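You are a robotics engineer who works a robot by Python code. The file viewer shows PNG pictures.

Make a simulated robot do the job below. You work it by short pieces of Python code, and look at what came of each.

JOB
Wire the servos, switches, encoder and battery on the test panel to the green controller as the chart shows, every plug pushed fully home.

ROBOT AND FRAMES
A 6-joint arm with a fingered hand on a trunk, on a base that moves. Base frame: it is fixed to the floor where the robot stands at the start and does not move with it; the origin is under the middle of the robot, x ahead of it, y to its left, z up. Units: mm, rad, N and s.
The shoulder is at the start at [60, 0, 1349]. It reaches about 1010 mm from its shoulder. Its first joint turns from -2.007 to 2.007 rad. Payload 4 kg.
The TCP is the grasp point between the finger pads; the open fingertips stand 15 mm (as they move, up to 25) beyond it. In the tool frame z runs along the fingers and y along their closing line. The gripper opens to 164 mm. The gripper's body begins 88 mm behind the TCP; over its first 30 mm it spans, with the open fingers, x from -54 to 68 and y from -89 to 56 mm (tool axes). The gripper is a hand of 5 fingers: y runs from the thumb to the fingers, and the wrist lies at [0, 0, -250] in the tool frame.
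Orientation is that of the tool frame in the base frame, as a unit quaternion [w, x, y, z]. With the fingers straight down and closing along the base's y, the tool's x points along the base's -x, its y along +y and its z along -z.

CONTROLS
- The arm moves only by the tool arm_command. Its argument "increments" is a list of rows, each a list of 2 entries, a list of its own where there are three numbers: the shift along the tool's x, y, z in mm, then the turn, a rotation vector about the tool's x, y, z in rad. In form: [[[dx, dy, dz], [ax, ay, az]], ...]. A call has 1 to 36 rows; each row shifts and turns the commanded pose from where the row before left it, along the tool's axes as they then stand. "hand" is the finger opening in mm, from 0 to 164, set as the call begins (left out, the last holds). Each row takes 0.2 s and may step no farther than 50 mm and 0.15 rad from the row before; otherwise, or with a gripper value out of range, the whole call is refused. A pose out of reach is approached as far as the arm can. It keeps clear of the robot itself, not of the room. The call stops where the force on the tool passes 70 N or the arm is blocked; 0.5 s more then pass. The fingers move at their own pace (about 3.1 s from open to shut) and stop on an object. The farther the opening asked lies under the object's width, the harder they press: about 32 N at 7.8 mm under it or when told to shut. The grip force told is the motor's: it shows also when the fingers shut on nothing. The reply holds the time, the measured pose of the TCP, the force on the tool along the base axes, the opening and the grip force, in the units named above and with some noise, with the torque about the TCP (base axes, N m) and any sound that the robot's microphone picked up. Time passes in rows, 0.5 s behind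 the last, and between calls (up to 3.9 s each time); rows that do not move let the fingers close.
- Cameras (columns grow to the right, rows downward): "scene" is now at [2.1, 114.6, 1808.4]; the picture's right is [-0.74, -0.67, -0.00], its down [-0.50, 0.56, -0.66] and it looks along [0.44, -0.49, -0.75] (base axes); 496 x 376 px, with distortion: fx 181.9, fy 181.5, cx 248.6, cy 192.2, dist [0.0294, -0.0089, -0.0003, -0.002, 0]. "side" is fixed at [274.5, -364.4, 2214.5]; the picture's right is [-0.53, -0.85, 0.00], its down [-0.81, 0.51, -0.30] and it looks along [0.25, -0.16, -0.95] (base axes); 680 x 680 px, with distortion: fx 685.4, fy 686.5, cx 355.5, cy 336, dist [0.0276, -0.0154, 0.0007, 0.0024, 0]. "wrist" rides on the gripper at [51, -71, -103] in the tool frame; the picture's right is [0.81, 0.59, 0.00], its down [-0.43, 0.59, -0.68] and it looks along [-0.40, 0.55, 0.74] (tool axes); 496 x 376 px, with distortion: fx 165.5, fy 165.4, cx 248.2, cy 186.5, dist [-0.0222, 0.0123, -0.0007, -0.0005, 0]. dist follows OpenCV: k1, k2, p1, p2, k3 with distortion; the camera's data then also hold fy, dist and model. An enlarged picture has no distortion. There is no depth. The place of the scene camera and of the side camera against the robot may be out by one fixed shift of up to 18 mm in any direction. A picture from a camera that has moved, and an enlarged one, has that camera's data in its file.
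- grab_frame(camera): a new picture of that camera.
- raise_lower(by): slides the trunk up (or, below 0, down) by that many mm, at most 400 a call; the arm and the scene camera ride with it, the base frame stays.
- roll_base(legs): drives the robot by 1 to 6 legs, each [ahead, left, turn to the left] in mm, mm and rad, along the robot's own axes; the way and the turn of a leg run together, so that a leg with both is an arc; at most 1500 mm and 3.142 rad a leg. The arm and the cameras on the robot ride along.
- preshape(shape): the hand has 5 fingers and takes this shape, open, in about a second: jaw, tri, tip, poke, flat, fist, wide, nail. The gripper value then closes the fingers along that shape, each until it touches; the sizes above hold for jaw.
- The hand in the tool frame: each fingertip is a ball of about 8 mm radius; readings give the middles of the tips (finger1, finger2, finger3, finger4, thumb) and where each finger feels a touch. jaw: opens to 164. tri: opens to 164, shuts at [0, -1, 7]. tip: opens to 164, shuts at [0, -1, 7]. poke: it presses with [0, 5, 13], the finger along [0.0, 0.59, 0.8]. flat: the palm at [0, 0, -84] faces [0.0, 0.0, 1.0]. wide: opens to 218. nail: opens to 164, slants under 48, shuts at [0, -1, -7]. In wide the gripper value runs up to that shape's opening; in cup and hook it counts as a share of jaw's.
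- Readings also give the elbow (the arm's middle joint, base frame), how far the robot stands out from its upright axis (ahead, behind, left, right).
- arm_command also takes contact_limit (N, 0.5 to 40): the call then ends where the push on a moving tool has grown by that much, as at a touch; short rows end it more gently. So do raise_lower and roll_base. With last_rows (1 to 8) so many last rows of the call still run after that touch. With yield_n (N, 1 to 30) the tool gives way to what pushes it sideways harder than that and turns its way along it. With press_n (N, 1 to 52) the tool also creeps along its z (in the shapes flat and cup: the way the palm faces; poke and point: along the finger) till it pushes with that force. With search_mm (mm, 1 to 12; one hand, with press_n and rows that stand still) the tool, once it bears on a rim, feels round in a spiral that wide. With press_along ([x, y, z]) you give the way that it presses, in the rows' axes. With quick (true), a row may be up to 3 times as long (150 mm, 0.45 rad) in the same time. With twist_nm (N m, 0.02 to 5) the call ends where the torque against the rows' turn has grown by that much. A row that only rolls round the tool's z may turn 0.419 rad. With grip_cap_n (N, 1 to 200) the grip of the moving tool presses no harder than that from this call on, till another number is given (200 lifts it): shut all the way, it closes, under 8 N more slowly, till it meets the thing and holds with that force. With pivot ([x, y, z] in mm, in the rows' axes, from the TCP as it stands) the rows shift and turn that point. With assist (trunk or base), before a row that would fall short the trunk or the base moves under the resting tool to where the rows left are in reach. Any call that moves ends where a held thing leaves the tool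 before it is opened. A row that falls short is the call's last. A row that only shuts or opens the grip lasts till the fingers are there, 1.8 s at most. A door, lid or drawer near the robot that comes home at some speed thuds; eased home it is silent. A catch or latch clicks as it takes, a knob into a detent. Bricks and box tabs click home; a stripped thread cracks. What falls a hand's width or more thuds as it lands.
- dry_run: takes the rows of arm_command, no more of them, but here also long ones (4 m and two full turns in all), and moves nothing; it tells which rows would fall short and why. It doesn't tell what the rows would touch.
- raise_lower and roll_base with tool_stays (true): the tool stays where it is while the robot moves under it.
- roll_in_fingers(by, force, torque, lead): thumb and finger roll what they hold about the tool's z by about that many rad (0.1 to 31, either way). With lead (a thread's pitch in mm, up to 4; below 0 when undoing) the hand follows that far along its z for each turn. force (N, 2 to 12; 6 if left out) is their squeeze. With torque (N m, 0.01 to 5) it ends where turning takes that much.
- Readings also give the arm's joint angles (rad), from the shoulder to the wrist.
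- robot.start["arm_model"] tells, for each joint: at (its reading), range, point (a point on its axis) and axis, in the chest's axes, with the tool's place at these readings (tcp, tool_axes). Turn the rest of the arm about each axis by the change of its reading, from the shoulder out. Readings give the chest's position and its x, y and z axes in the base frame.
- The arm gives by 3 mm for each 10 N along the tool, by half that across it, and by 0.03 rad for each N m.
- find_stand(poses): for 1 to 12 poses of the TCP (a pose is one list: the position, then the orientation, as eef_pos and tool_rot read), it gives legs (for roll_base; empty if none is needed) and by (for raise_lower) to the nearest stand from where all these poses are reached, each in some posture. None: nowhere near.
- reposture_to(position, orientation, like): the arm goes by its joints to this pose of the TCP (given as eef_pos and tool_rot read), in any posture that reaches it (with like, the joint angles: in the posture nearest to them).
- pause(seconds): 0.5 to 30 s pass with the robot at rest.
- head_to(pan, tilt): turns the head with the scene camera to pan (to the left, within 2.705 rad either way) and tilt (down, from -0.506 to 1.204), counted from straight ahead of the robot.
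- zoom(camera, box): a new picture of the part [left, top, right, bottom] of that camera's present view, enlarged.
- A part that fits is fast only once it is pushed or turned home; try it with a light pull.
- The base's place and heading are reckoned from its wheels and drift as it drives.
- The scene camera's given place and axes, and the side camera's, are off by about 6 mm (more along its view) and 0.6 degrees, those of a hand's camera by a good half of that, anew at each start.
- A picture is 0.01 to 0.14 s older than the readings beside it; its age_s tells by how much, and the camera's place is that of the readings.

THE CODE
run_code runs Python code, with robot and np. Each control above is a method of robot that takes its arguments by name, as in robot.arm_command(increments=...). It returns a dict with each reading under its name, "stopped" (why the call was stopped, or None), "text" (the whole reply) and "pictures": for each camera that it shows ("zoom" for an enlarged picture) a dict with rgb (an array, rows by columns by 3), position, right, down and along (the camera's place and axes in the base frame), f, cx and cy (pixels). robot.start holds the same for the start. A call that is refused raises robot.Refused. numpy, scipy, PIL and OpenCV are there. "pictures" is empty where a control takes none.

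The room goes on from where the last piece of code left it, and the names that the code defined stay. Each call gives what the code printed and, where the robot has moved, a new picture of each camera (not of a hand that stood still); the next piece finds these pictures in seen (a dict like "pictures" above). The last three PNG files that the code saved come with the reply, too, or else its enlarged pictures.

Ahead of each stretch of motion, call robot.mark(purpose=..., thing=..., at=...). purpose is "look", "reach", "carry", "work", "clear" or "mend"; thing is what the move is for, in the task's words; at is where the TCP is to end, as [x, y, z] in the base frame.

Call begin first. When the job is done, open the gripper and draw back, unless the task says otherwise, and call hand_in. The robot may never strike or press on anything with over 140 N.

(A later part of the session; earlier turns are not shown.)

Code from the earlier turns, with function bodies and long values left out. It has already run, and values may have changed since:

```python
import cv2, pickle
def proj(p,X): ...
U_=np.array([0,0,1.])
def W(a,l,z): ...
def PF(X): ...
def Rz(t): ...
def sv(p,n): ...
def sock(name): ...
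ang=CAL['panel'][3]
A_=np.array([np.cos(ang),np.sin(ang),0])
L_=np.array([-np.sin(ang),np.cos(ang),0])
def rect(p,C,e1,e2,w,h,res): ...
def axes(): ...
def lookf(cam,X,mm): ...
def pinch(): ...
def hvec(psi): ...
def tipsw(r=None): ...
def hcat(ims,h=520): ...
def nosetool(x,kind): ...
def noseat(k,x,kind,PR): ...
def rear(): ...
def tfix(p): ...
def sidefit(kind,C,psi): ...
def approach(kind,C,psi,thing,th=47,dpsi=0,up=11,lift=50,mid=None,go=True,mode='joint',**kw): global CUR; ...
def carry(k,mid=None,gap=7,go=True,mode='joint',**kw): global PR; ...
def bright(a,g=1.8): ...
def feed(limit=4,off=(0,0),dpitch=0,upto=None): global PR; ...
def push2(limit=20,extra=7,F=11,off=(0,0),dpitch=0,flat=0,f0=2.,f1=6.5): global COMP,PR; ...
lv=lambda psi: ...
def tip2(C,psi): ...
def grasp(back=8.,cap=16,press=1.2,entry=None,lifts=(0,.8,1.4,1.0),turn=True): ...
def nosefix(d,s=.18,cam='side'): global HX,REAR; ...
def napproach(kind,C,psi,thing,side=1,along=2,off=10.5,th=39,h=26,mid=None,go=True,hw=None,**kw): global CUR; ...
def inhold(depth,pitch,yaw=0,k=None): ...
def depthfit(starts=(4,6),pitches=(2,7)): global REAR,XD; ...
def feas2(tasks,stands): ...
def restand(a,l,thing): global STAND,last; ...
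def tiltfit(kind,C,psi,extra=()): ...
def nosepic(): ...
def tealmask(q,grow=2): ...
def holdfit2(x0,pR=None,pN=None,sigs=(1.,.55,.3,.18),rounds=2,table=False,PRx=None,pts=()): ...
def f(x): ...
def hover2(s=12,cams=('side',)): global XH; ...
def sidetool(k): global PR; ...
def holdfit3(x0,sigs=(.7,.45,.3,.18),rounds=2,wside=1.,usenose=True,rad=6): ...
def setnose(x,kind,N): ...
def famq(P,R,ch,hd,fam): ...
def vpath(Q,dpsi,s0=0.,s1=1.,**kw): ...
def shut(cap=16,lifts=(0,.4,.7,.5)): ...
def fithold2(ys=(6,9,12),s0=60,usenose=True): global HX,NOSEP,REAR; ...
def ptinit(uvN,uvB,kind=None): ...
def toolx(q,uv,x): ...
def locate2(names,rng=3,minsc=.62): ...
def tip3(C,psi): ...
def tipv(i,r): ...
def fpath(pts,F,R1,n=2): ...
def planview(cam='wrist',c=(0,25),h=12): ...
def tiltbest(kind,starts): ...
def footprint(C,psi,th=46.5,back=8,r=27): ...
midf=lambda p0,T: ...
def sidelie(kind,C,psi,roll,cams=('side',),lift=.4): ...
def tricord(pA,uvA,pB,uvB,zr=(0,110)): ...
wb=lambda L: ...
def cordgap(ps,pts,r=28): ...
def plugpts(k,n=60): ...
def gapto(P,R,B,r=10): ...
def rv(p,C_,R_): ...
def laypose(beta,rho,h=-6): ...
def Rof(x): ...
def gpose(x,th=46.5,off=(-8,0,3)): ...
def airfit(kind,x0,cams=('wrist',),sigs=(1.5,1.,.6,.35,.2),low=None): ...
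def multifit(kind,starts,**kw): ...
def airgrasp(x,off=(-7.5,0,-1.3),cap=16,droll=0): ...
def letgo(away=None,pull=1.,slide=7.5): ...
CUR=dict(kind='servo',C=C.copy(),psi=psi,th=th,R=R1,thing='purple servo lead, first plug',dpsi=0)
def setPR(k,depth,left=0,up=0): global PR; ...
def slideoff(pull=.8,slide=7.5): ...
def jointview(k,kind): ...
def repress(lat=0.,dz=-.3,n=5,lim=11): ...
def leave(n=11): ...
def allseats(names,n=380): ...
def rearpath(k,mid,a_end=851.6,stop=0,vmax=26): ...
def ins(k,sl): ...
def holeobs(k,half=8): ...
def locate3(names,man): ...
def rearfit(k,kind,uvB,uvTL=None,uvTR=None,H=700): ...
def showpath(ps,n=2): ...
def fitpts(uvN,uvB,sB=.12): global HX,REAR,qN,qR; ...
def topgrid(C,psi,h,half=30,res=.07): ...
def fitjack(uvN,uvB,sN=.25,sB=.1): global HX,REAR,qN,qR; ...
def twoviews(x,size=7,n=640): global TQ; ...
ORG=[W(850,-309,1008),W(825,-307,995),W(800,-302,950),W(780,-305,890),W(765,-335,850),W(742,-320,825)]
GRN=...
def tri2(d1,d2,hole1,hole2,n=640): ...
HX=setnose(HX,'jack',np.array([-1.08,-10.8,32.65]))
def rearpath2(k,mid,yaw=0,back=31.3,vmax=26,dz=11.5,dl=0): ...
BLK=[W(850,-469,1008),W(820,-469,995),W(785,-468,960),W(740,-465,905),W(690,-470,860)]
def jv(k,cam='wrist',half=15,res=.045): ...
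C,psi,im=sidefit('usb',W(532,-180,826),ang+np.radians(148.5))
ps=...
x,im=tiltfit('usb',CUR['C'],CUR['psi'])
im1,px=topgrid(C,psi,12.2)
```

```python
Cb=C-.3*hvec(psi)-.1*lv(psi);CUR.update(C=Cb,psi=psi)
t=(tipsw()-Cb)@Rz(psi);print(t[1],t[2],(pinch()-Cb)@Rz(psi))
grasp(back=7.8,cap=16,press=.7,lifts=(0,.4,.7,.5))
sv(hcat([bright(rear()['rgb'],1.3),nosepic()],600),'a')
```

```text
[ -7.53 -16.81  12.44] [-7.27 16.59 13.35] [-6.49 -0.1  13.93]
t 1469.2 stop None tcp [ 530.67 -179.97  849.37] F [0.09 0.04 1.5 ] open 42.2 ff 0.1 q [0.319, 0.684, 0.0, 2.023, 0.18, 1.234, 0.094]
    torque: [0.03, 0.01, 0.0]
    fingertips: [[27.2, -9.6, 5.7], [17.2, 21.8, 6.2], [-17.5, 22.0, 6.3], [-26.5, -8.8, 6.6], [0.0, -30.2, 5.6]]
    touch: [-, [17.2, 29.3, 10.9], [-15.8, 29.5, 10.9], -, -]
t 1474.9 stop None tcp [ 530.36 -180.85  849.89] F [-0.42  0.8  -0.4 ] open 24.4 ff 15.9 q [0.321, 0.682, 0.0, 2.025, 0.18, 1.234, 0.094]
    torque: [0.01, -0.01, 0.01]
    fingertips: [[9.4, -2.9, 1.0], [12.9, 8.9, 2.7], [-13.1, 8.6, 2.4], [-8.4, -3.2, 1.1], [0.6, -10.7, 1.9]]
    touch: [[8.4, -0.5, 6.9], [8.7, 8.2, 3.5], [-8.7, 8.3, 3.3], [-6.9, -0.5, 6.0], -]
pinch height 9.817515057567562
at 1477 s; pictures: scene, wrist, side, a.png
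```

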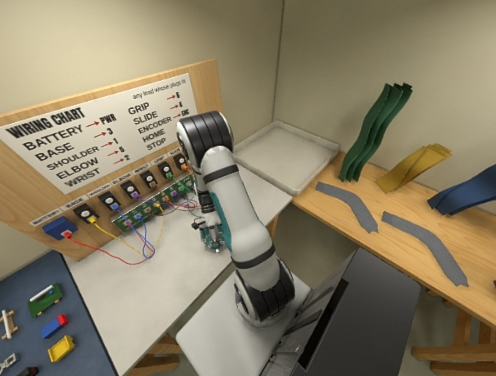

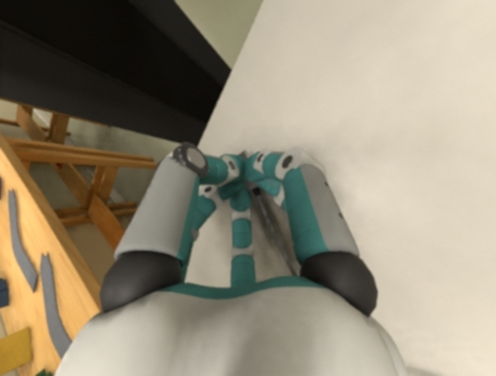

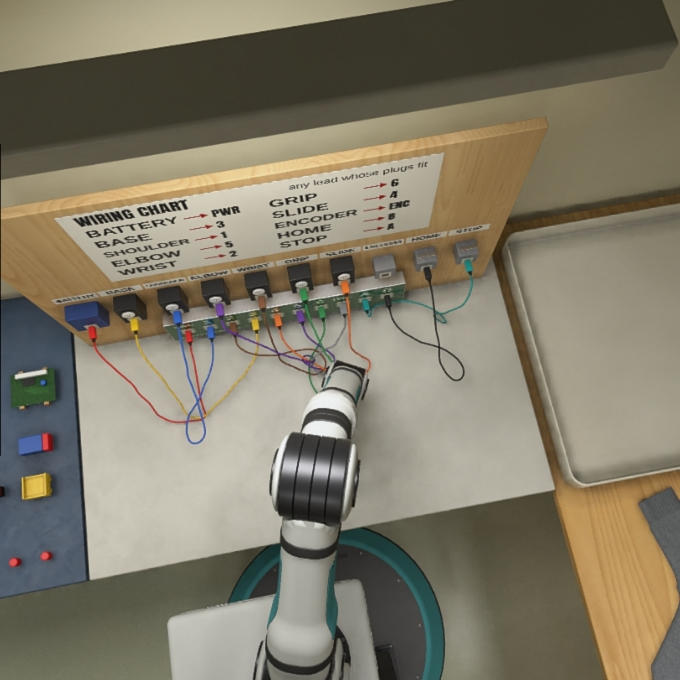

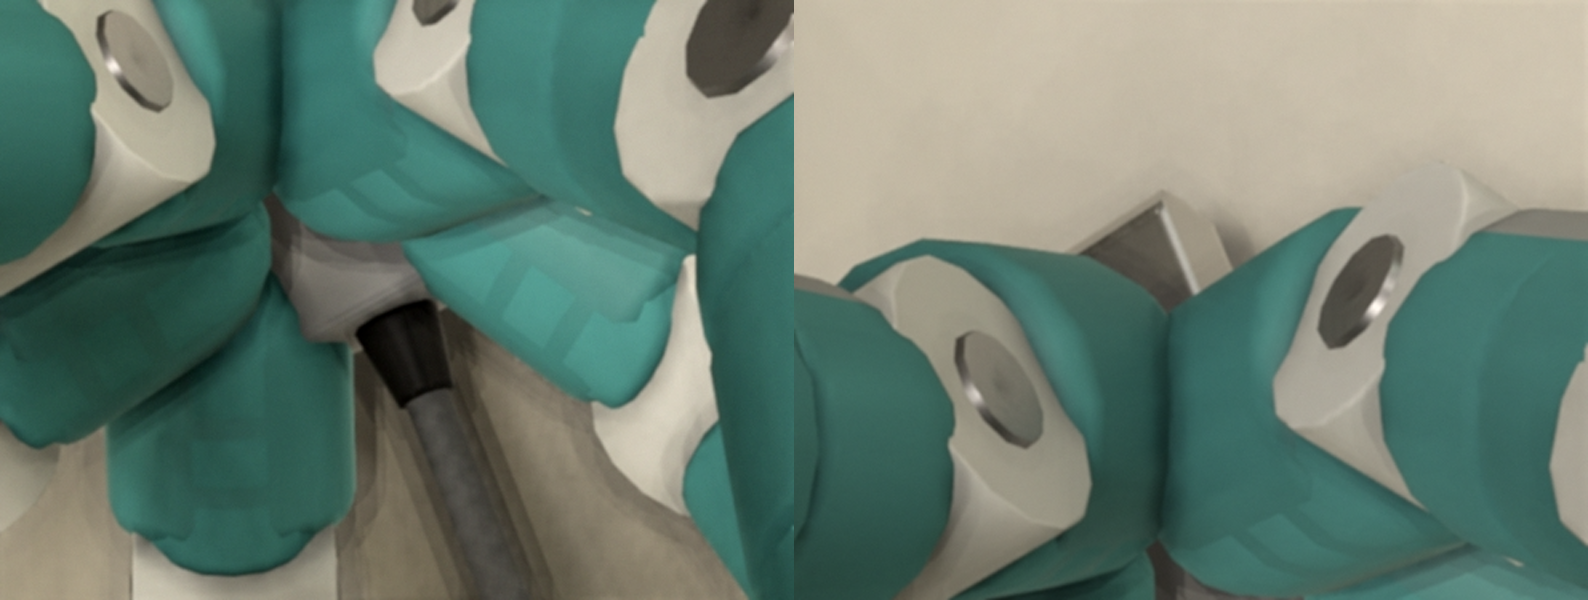

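```python
x0=fitpts([1161-794,203],[427,396],sB=.08)
print(nosetool(x0,'usb'),nosetool(HX,'usb'))
x1=HX.copy();HX=x0.copy();HX[3]=0
ps=carry('ENCODER',mid=lambda p0,T:[p0+W(15,-35,85)-W(0,0,0),W(620,-370,960),T-130*A_-8*L_+10*U_],gap=10,s0=.04,s1=.86,fam='+',go=False);showpath(ps,2)
print(cordgap(ps,ORG,14),cordgap(ps,GRN,14),cordgap(ps,BLK,14))
```

```text
init [ 0.2   6.01 10.71] [ 0.   51.75 -0.03] [-0.    0.01 -0.   -0.    0.01  0.   -0.01]
hold [1.1  4.57 8.55] roll,slant,yaw [-1.01 56.94  2.28] nose [ 0.14 -8.52 28.64] priors [ 2.61 -2.13  1.87 -0.81 -0.39] [(4804, 0.158), (1931, 0.11)] low 12.76 sd [0.1  0.11 0.16] [1.36 0.42 0.24]
[ 0.21 -8.85 29.56] [ 0.14 -8.52 28.64]
plan: 27 rows, margin 0.15 (end 0.56), max dq 0.03, table 5.1 (mid 37.4), panel 14.6, pitch -15..2, q end [0.58 0.37 0.   2.   1.66 0.45 1.08]
every row is in reach
[ 532. -184.  856.] wrist [ 685. -280. 1028.] head 148 slant 46
[ 537. -195.  876.] wrist [ 669. -307. 1056.] head 139 slant 44
[ 546. -209.  894.] wrist [ 637. -342. 1085.] head 124 slant 40
[ 557. -225.  910.] wrist [ 604. -370. 1108.] head 108 slant 38
[ 569. -242.  924.] wrist [ 573. -389. 1126.] head 91 slant 36
[ 584. -260.  937.] wrist [ 545. -401. 1140.] head 74 slant 36
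[ 602. -280.  950.] wrist [ 523. -407. 1151.] head 58 slant 37
[ 621. -301.  964.] wrist [ 508. -408. 1159.] head 43 slant 38
[ 644. -323.  977.] wrist [ 502. -405. 1166.] head 30 slant 41
[ 671. -345.  991.] wrist [ 506. -401. 1170.] head 19 slant 44
[ 705. -366. 1005.] wrist [ 523. -396. 1174.] head 10 slant 47
[ 753. -384. 1018.] wrist [ 559. -391. 1176.] head 2 slant 51
[ 817. -390. 1023.] wrist [ 621. -390. 1178.] head 0 slant 52
[ 843. -389. 1022.] wrist [ 647. -389. 1177.] head 0 slant 52
[ 92.  99. 118. 140. 156. 157. 157. 158. 161. 164. 165. 160. 156. 149. 143. 138. 134. 128. 120. 113. 106.  96.  80.  62.  52.  45.  44.] [ 61.  69.  76.  76.  76.  78.  85.  92.  96.  98. 101. 104. 104. 104. 105. 109. 111. 114. 117. 120. 121. 122. 123. 122. 116. 112. 110.] [174. 172. 172. 175. 182. 192. 194. 195. 192. 184. 177. 171. 165. 161. 157. 153. 147. 139. 130. 120. 107.  93.  77.  58.  49.  45.  44.]
at 1481 s; pictures: scene, wrist, side, a.png
```

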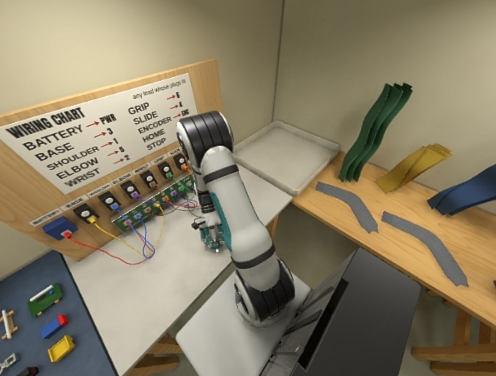

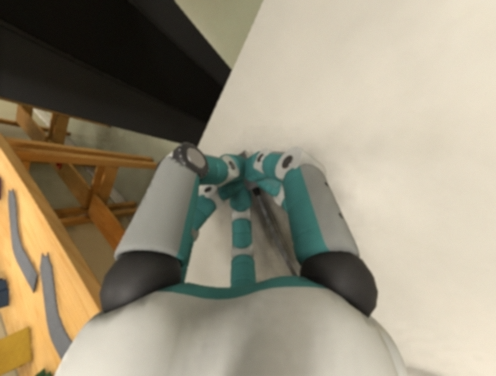

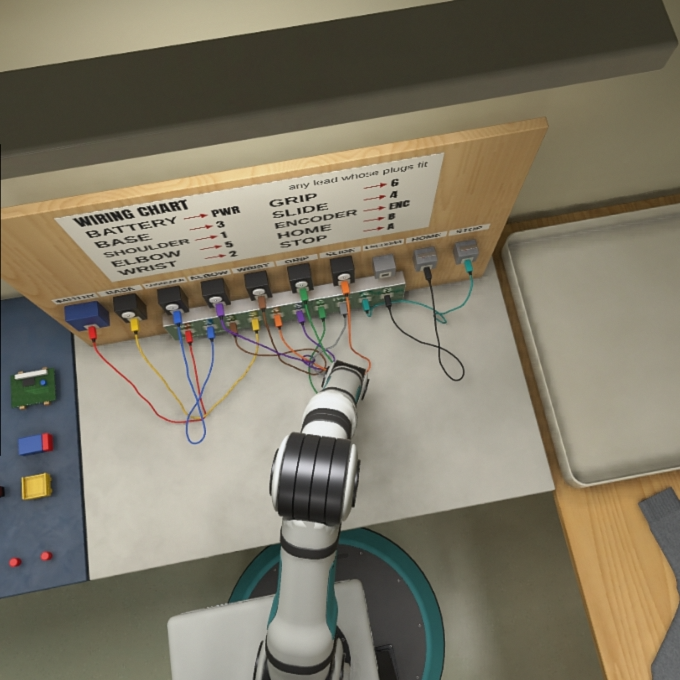

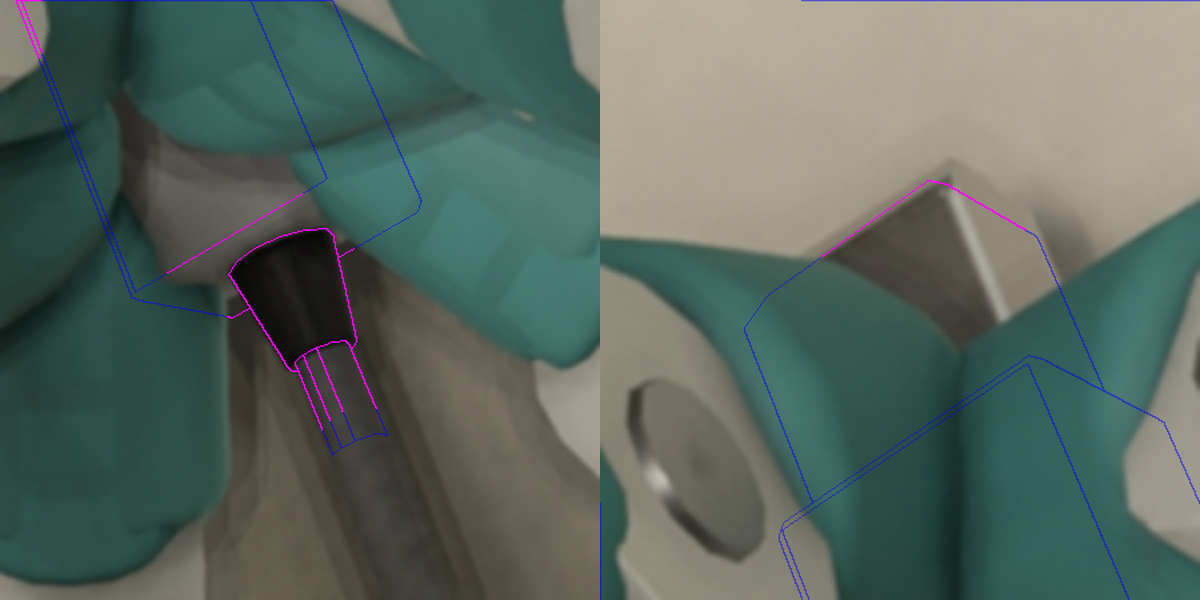

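```python
H0=HX.copy()
ps=carry('ENCODER',mid=lambda p0,T:[p0+W(15,-35,85)-W(0,0,0),W(620,-370,960),T-130*A_-8*L_+10*U_],gap=11,s0=.04,s1=.86,fam='+',go=True)
sv(hcat([bright(rear()['rgb'],1.3),nosepic()],600),'a')
sv(bright(lookf('side',sock('ENCODER')-10*A_,18)['rgb'],1.2),'b')
```

```text
plan: 27 rows, margin 0.15 (end 0.56), max dq 0.03, table 5.1 (mid 37.4), panel 15.5, pitch -15..2, q end [0.58 0.37 0.   2.01 1.67 0.45 1.08]
every row is in reach
t 1489.6 stop None tcp [ 842.82 -388.16 1021.62] F [ 0.12 -0.6  -0.5 ] open 24.4 ff 15.8 q [0.572, 0.365, 0.0, 2.002, 1.656, 0.442, 1.091]
    torque: [0.05, -0.01, -0.02]
    fingertips: [[9.4, -2.9, 1.0], [12.9, 8.9, 2.7], [-13.1, 8.6, 2.4], [-8.4, -3.2, 1.1], [0.6, -10.7, 1.9]]
    touch: [[7.4, -0.4, 5.3], [8.4, 6.7, 3.0], [-7.8, 7.4, 3.7], [-7.4, -0.3, 5.6], -]
no sockets seen
nose in, left, up [-10.07   0.84  -0.26] yaw, pitch [ 0.06 -0.18]
at 1494 s; pictures: scene, wrist, side, a.png, b.png
```

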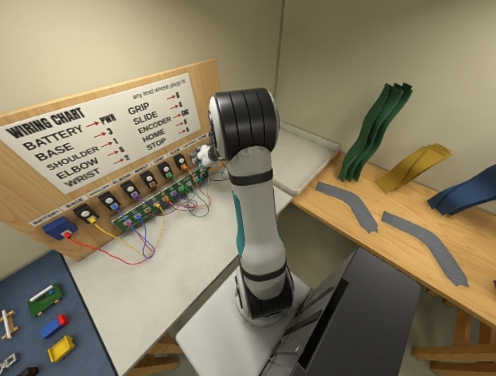

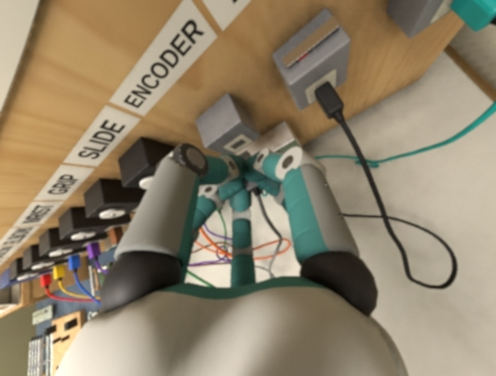

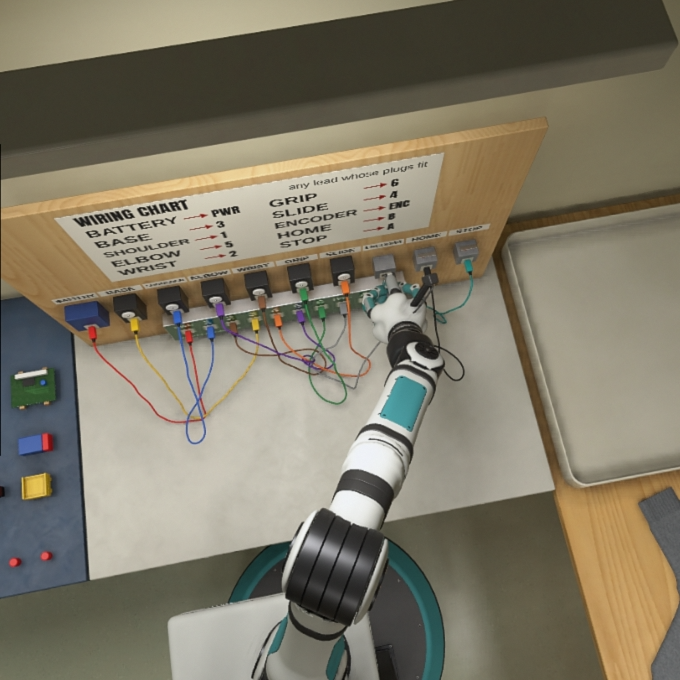

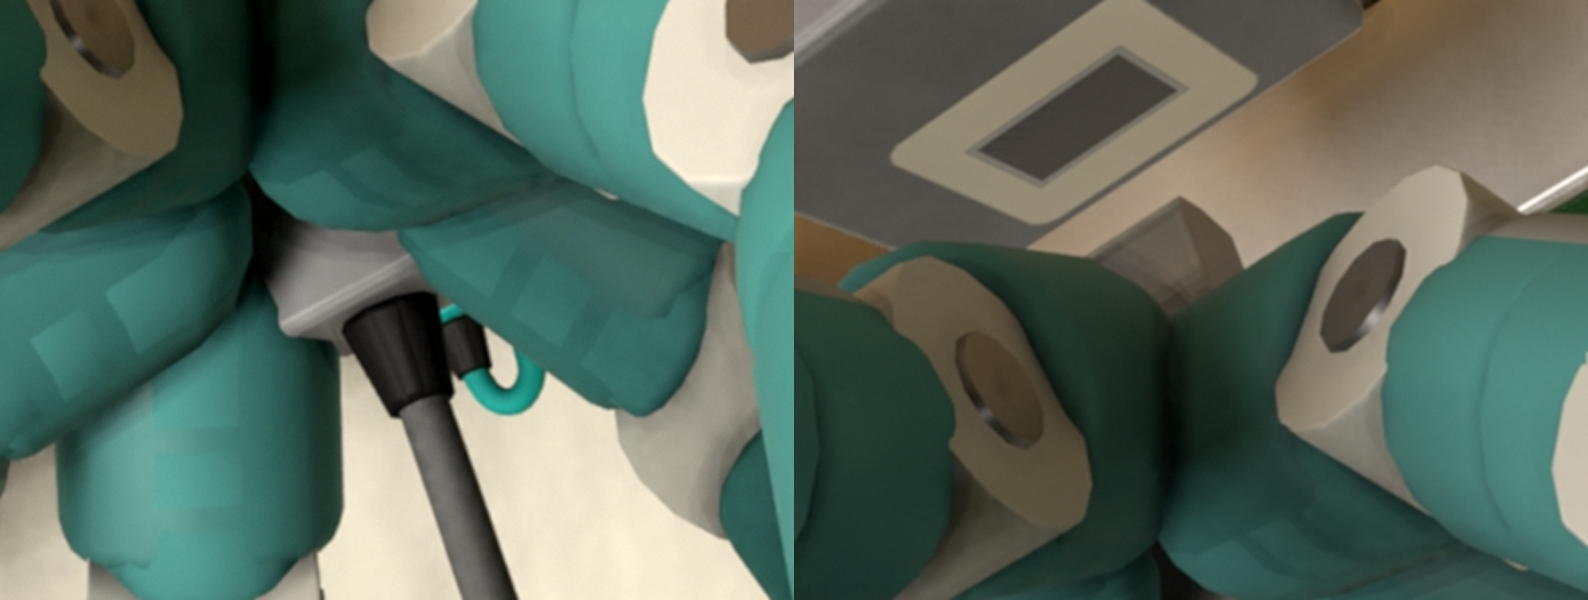

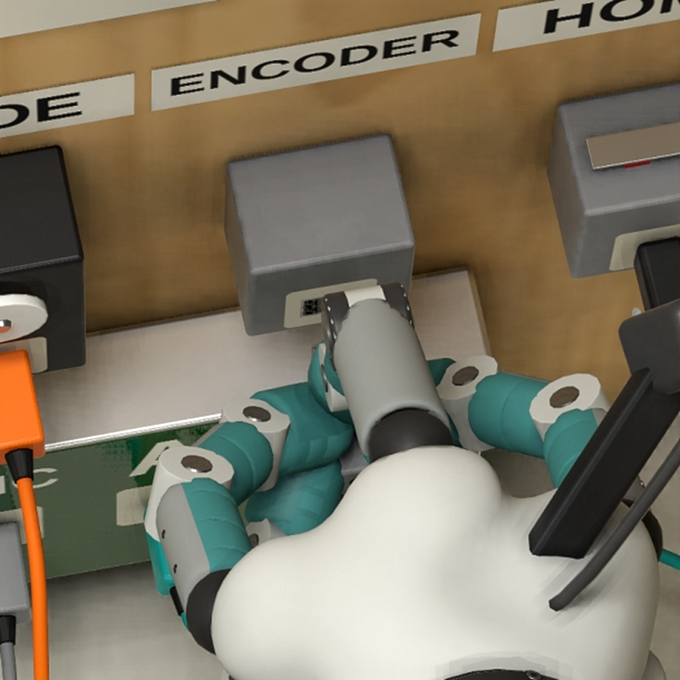

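```python
PR=locate2(['ENCODER'],minsc=.75)
x0=fitpts([1176-794,209],[424,404],sB=.08);x1=HX.copy()
print(nosetool(x0,'usb'),nosetool(x1,'usb'))
HX=x0.copy();HX[3]=0
qS=sidetool('ENCODER');qN=tfix(nosepic())
sv(np.hstack(twoviews(HX,size=10,n=800)),'b');noseat('ENCODER',HX,'usb',PR)
```

```text
located by [('ENCODER', 0.95)] shift [0.08 0.23 0.13] turn mrad [ 0.   -0.03  0.04] sd [0.58 0.2  0.83] res [0. 0. 0.]
init [ 0.21  6.76 11.2 ] [ 0.01 55.2  -0.08] [-0.01  0.02 -0.   -0.01  0.01  0.   -0.04]
hold [ 0.59  6.24 10.44] roll,slant,yaw [-1.53 57.59  0.52] nose [ 0.37 -6.62 30.7 ] priors [ 1.16  0.29  0.61 -1.46 -0.6 ] [(4181, 0.334), (3614, 0.307)] low 183.08 sd [0.13 0.15 0.22] [1.71 0.5  0.3 ]
[ 0.24 -6.94 30.91] [ 0.37 -6.62 30.7 ]
wrist tie 0.95 [-0.    0.01 -0.  ]
side tie 0.5 [ 0.29 -0.87  0.22]
tip at [409.56 426.46] (400, 400, 3) per mm up [-16.97  -8.97] left [-25.98  16.63] ahead [-10.56 -27.46]
tip at [405.41 427.53] (400, 400, 3) per mm up [  0.68 -13.99] left [-31.54   5.61] ahead [ -6.41 -28.53]
nose in, left, up [-10.13   1.04  -2.46] yaw, pitch [-0.   -3.63]
at 1500 s; pictures: c.png, a.png, b.png
```

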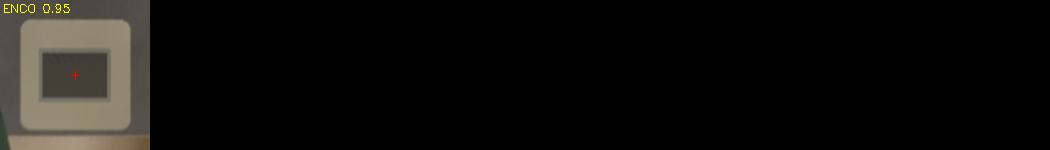

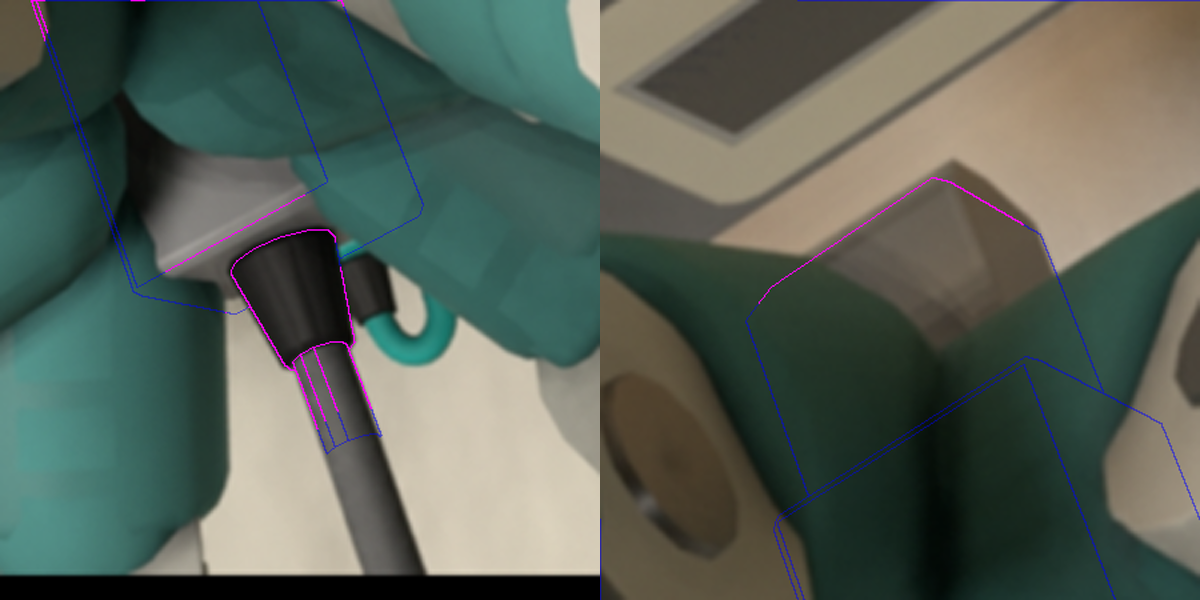

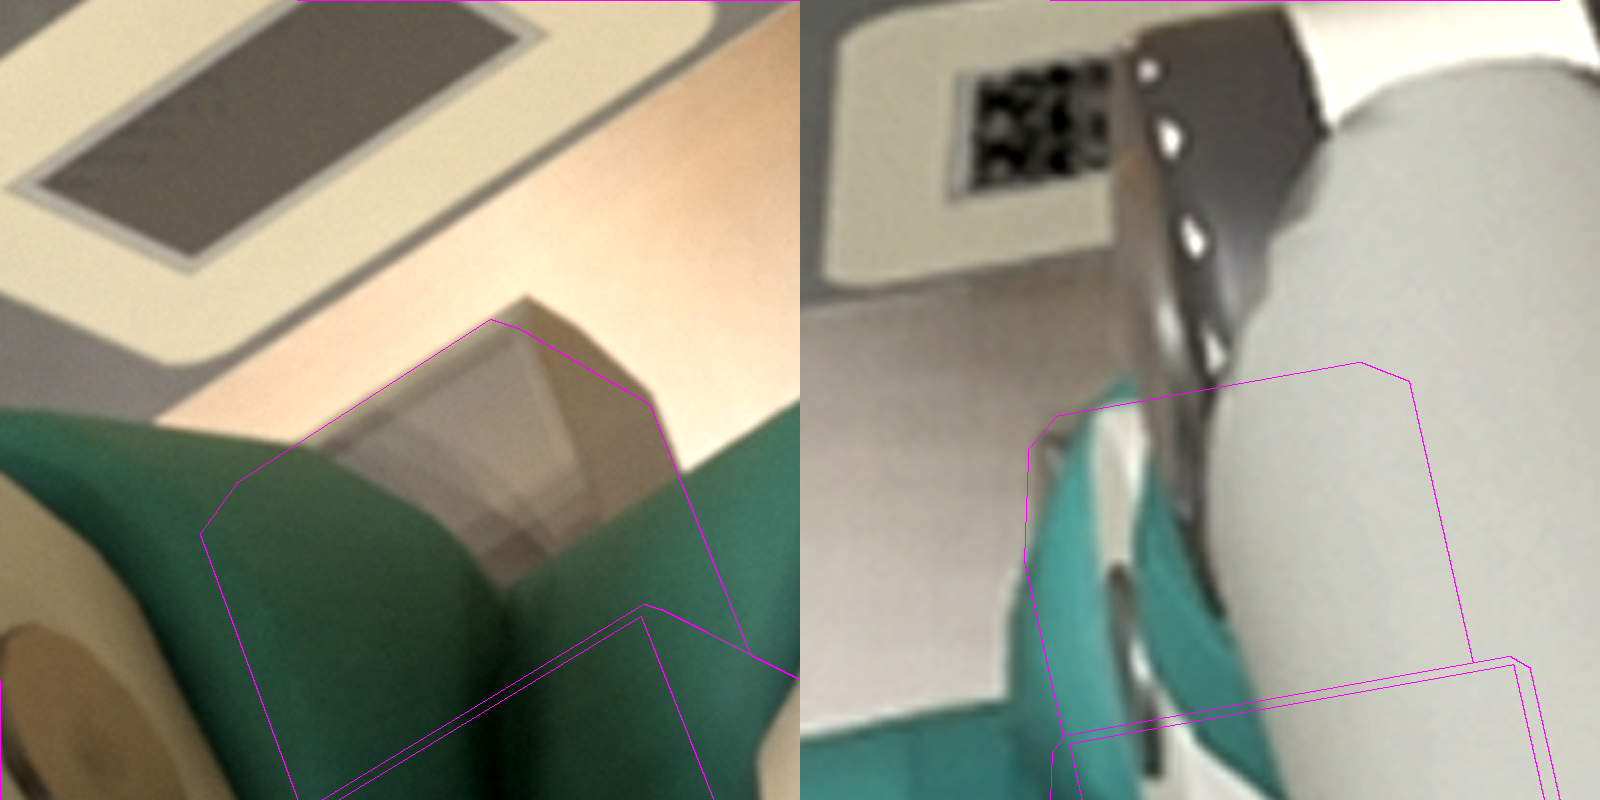

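```python
a,l=axes();S=sock('ENCODER')
for q in TQ:
    s=800/q['rgb'].shape[0]
    print([ (proj(q,PR[1].T@(S+l*y+U_*z-PR[0]))*s).round(0).tolist() for y,z in ((6.55,4.5),(6.55,-4.5),(-6.55,4.5),(-6.55,-4.5),(11,11),(11,-11))])
```

```text
[[32.0, 182.0], [190.0, 256.0], [376.0, -55.0], [522.0, 34.0], [-207.0, 204.0], [189.0, 375.0]]
[[175.0, 75.0], [166.0, 187.0], [589.0, 2.0], [578.0, 114.0], [40.0, 19.0], [20.0, 291.0]]
at 1500 s; pictures: none, as the robot has not moved
```

```python
HX=(x0+x1)/2;HX[3]=0;HX=setnose(HX,'usb',np.array([.41,-7.25,30.6]));print(HX,np.degrees(HX[3:]))
d=feed(limit=4,dpitch=np.radians(1),upto=8.5)
sv(hcat([jointview('ENCODER','usb'),nosepic()],600),'a')
```

```text
[ 0.5   6.03 10.61  0.    0.98  0.  ] [ 0.   56.39  0.22]
nose in, left, up [-10.17   0.88  -2.02] yaw, pitch [ 0.3  -4.82]
t 1503.8 stop stopped in row 12: the force on the tool changed by as much as was asked; the commanded pose now lies on the row's line, as far along as the tool got tcp [ 856.89 -388.61 1021.72] F [-0.19 -0.07  0.8 ] open 24.4 ff 15.8 q [0.574, 0.407, 0.0, 2.009, 1.929, 0.515, 0.829]
    torque: [-0.03, -0.02, -0.02]
    fingertips: [[9.4, -2.9, 1.0], [12.9, 8.9, 2.7], [-13.1, 8.6, 2.4], [-8.4, -3.2, 1.1], [0.6, -10.7, 1.9]]
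    touch: [[8.9, 0.3, 6.6], [9.2, 7.5, 2.7], [-7.7, 6.9, 2.5], [-7.2, 0.0, 6.3], -]
    stopped in row 12: the force on the tool changed by as much as was asked; the commanded pose now lies on the row's line, as far along as the tool got
no sockets seen
nose in, left, up [5.05 0.18 0.96] yaw, pitch [0.24 1.12]
at 1506 s; pictures: scene, wrist, side, a.png
```

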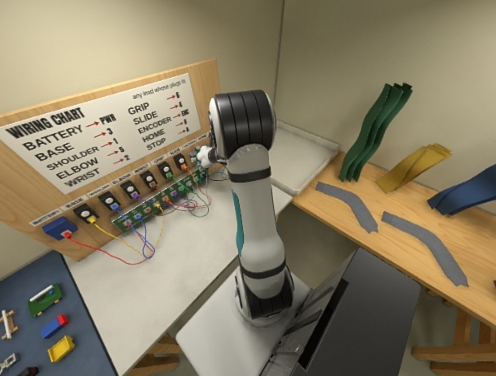

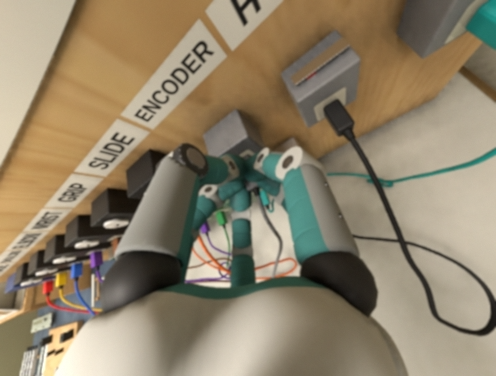

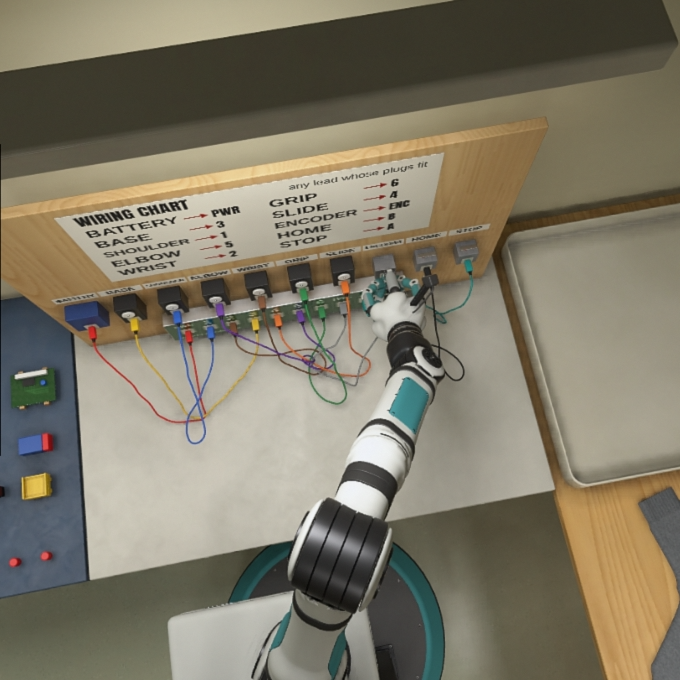

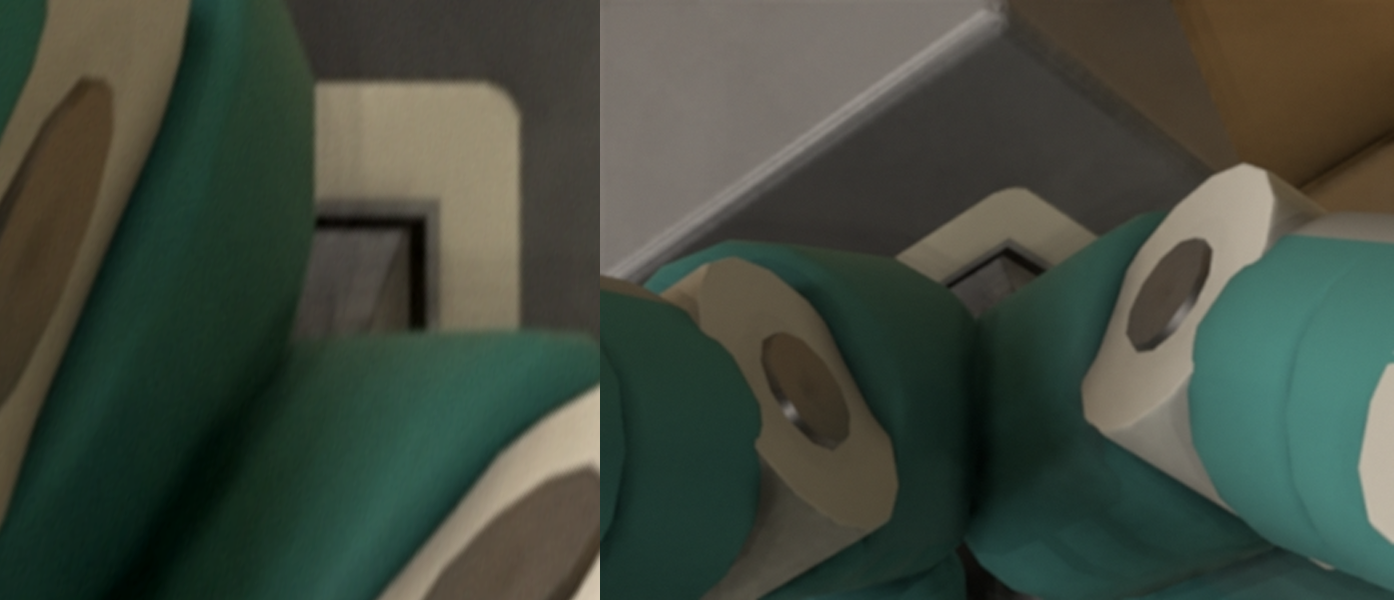

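```python
setPR('ENCODER',4.8,left=.15)
d=push2(extra=7.5,dpitch=np.radians(1),flat=np.radians(5),f0=0,f1=6,off=(-.4,.9))
sv(hcat([jointview('ENCODER','usb'),bright(rear()['rgb'],1.3),bright(lookf('side',sock('ENCODER')-10*A_,18)['rgb'],1.2)],560),'a')
```

```text
PR shift [-0.25 -0.03 -0.96]
nose in, left, up [4.8  0.15 0.  ] yaw, pitch [0.24 1.12]
t 1510.4 stop None tcp [ 864.41 -388.03 1022.51] F [-11.81   0.07   2.5 ] open 25.1 ff 15.8 q [0.571, 0.438, 0.0, 2.019, 2.115, 0.581, 0.658]
    torque: [0.03, 0.1, 0.02]
    fingertips: [[7.4, -1.6, -0.9], [13.4, 8.0, 3.0], [-12.1, 8.8, 1.9], [-7.7, -2.5, 0.3], [-0.2, -11.4, 0.6]]
    touch: [-, [9.1, 7.2, 2.7], [-7.6, 7.2, 1.7], [-7.0, -0.1, 3.6], -]
    heard: snap
no sockets seen
nose in, left, up [13.3   0.36  4.2 ] yaw, pitch [-0.46  5.78]
at 1514 s; pictures: scene, wrist, side, a.png
```

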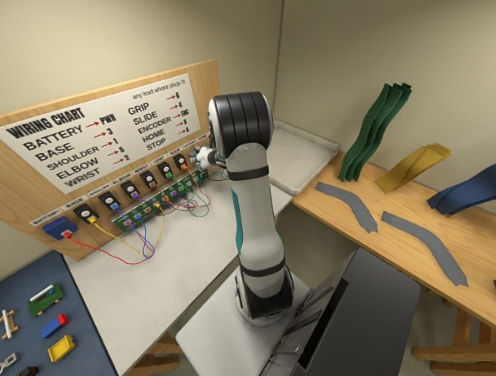

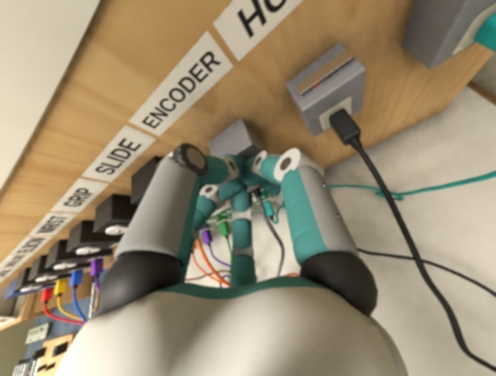

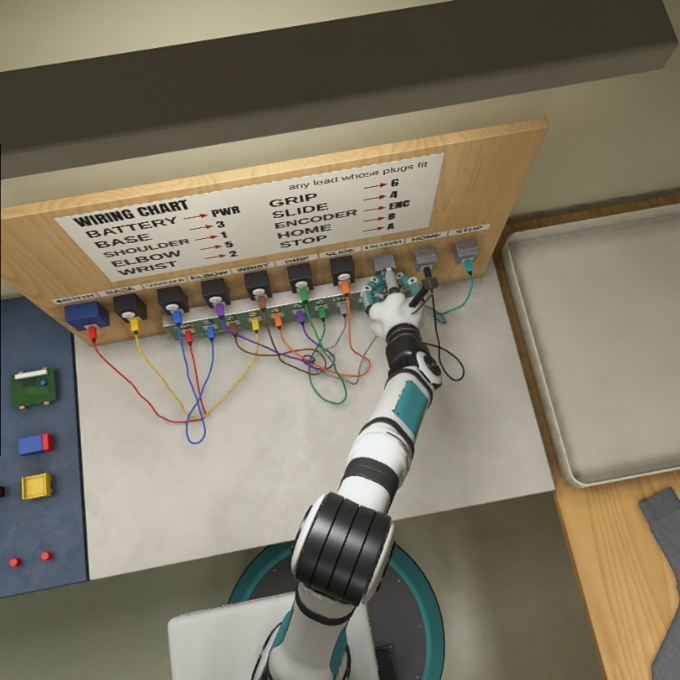

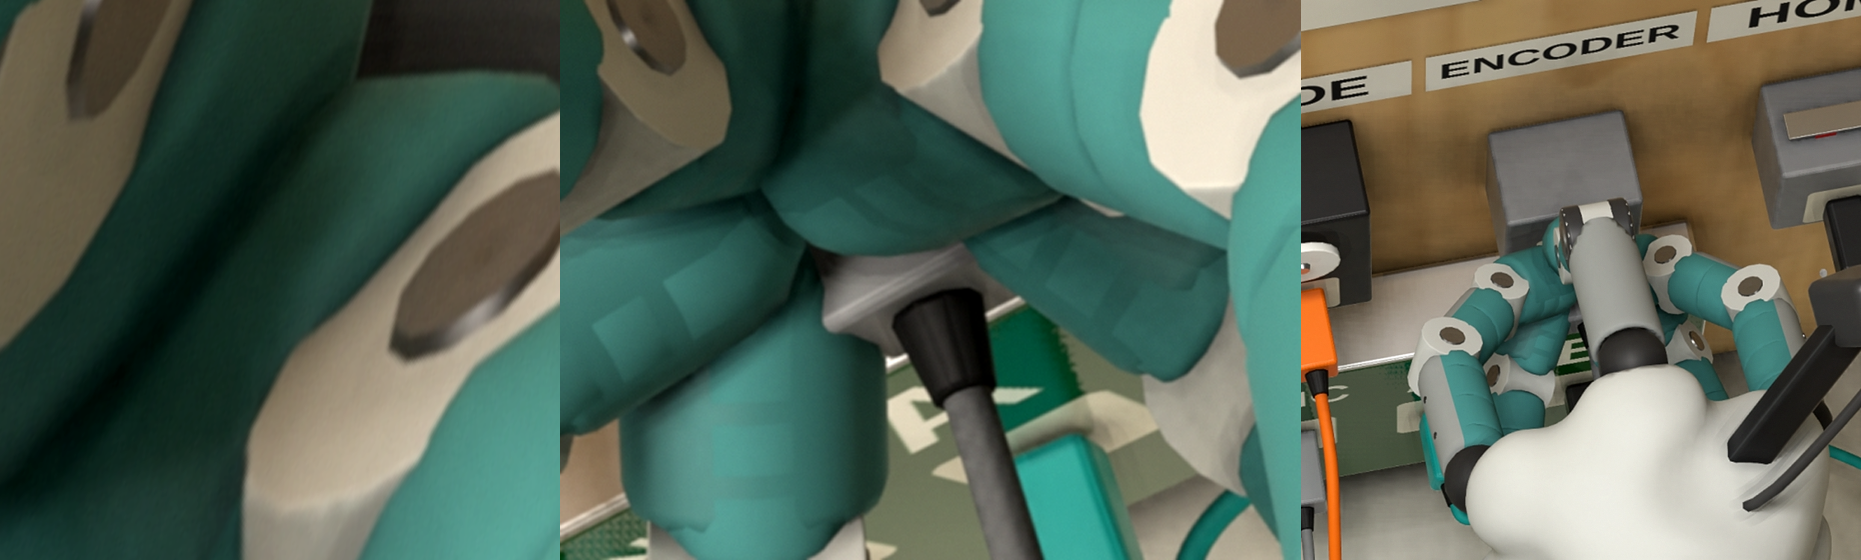

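```python
slideoff(pull=.3,slide=13.5)
sv(hcat([jointview('ENCODER','usb'),bright(rear()['rgb'],1.3),bright(lookf('side',sock('ENCODER')-10*A_,18)['rgb'],1.2)],560),'a')
```

```text
t 1516.6 stop None tcp [ 864.06 -389.02 1021.91] F [-1.96  0.64 -0.1 ] open 25.0 ff 16.0 q [0.574, 0.433, 0.0, 2.025, 2.114, 0.588, 0.654]
    torque: [0.02, 0.0, -0.02]
    fingertips: [[7.4, -1.6, -0.9], [13.4, 8.0, 3.0], [-11.4, 8.1, 2.2], [-7.3, -2.0, -0.2], [-0.2, -11.4, 0.6]]
    touch: [-, [8.5, 6.9, 2.5], [-8.8, 7.3, 2.0], -, -]
t 1518.3 stop None tcp [ 862.56 -389.11 1023.57] F [-3.96 -0.56  2.6 ] open 24.5 ff 1.3 q [0.576, 0.431, 0.0, 2.026, 2.114, 0.59, 0.656]
    mean force: [-3.03, 1.05, 1.35]
    torque: [0.0, 0.03, 0.0]
    fingertips: [[16.0, -5.3, 5.3], [14.3, 12.3, 5.8], [-13.7, 11.6, 3.9], [-15.6, -5.0, 5.1], [-0.1, -15.5, 3.6]]
    touch: [-, [7.9, 12.0, 4.8], [-6.9, 12.3, 5.0], -, [-3.6, -14.9, 13.5]]
t 1521.0 stop None tcp [ 850.77 -389.86 1021.65] F [-2.87  0.5  -1.1 ] open 14.8 ff 1.0 q [0.592, 0.415, 0.0, 2.059, 2.114, 0.606, 0.639]
    torque: [0.01, 0.02, 0.0]
    fingertips: [[14.9, -4.3, 7.3], [10.5, 13.0, 7.0], [-10.5, 13.2, 7.8], [-16.0, -5.1, 6.8], [0.0, -15.5, 5.7]]
    touch: [-, [6.7, 9.4, 11.8], [-6.6, 10.8, 12.9], -, -]
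at 1521 s; pictures: scene, wrist, side, a.png
```

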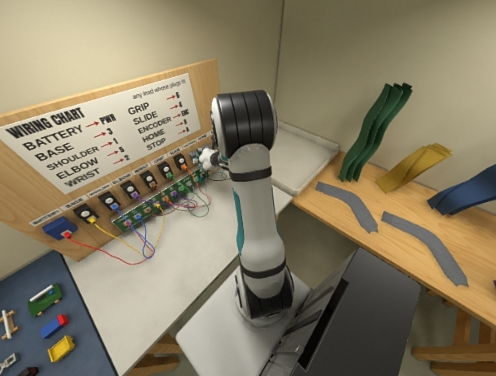

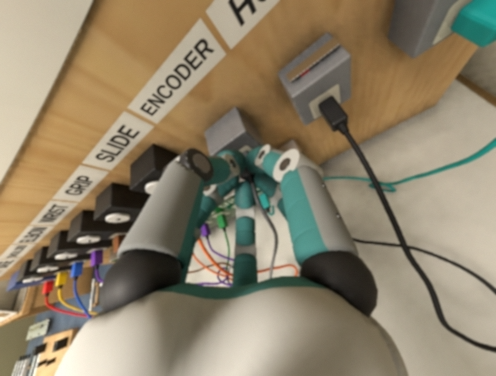

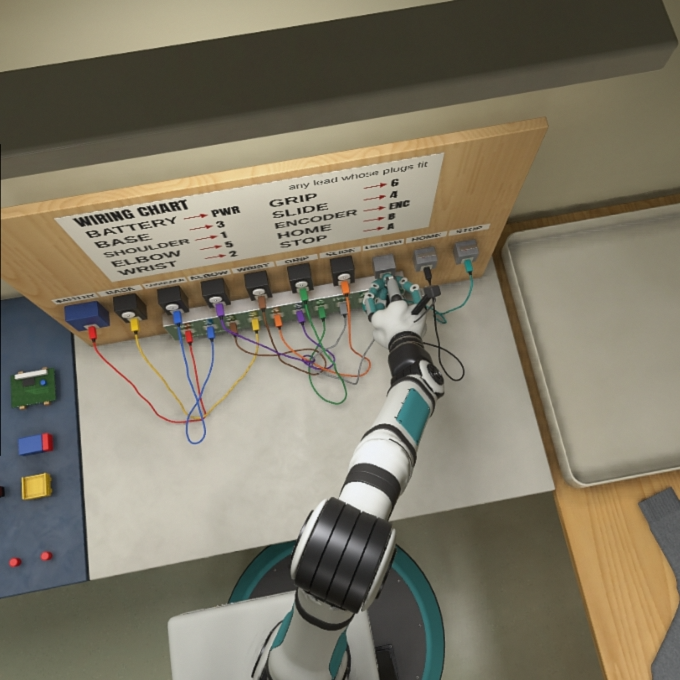

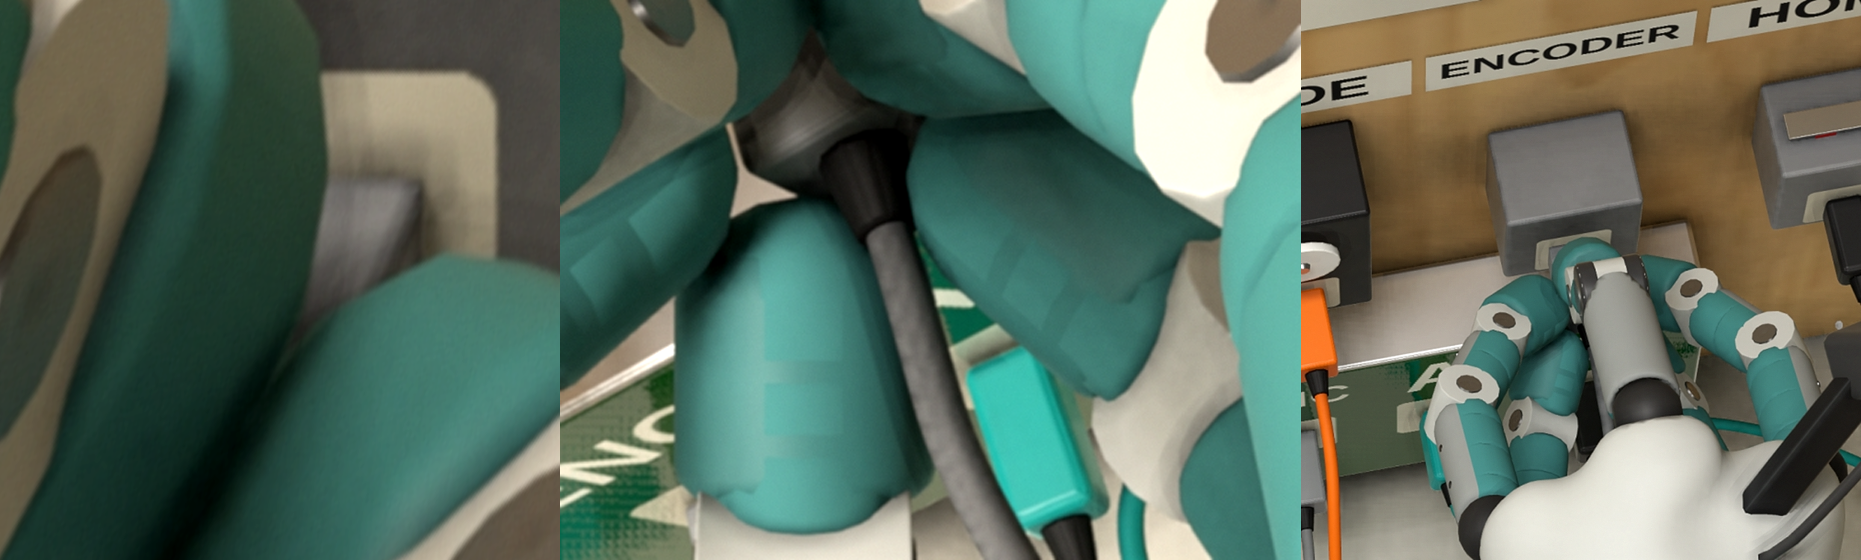

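```python
j0=jointview('ENCODER','usb')
repress(lat=0.5,n=7,dz=-.1,lim=12)
sv(hcat([j0,jointview('ENCODER','usb'),bright(lookf('side',sock('ENCODER')-10*A_,18)['rgb'],1.2)],560),'a')
```

```text
t 1522.1 stop None tcp [ 849.85 -388.78 1020.75] F [-3.26 -0.72 -2.  ] open 12.2 ff 10.2 q [0.592, 0.412, 0.0, 2.063, 2.114, 0.606, 0.641]
    torque: [0.03, 0.1, 0.04]
    fingertips: [[10.0, -3.0, 4.7], [10.2, 11.0, 7.0], [-9.6, 10.8, 6.8], [-10.0, -3.7, 4.2], [-0.4, -10.7, 5.5]]
    touch: [[7.0, -1.3, 7.1], [7.0, 10.3, 12.8], [-6.6, 8.6, 13.4], [-5.6, -1.9, 6.5], -]
t 1524.1 stop stopped in row 6: the force on the tool changed by as much as was asked; the commanded pose now lies on the row's line, as far along as the tool got tcp [ 849.77 -389.25 1020.54] F [-4.86  0.38  0.4 ] open 10.9 ff 14.5 q [0.59, 0.41, 0.0, 2.061, 2.103, 0.597, 0.649]
    torque: [0.0, 0.01, 0.01]
    fingertips: [[10.3, -3.3, 3.5], [10.2, 11.0, 7.0], [-8.0, 11.6, 6.7], [-9.0, -2.0, 4.2], [-0.2, -9.2, 3.7]]
    touch: [[6.8, -1.5, 9.5], [6.9, 10.4, 14.6], [-6.8, 9.6, 14.4], -, -]
    stopped in row 6: the force on the tool changed by as much as was asked; the commanded pose now lies on the row's line, as far along as the tool got
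at 1524 s; pictures: scene, wrist, side, a.png
```

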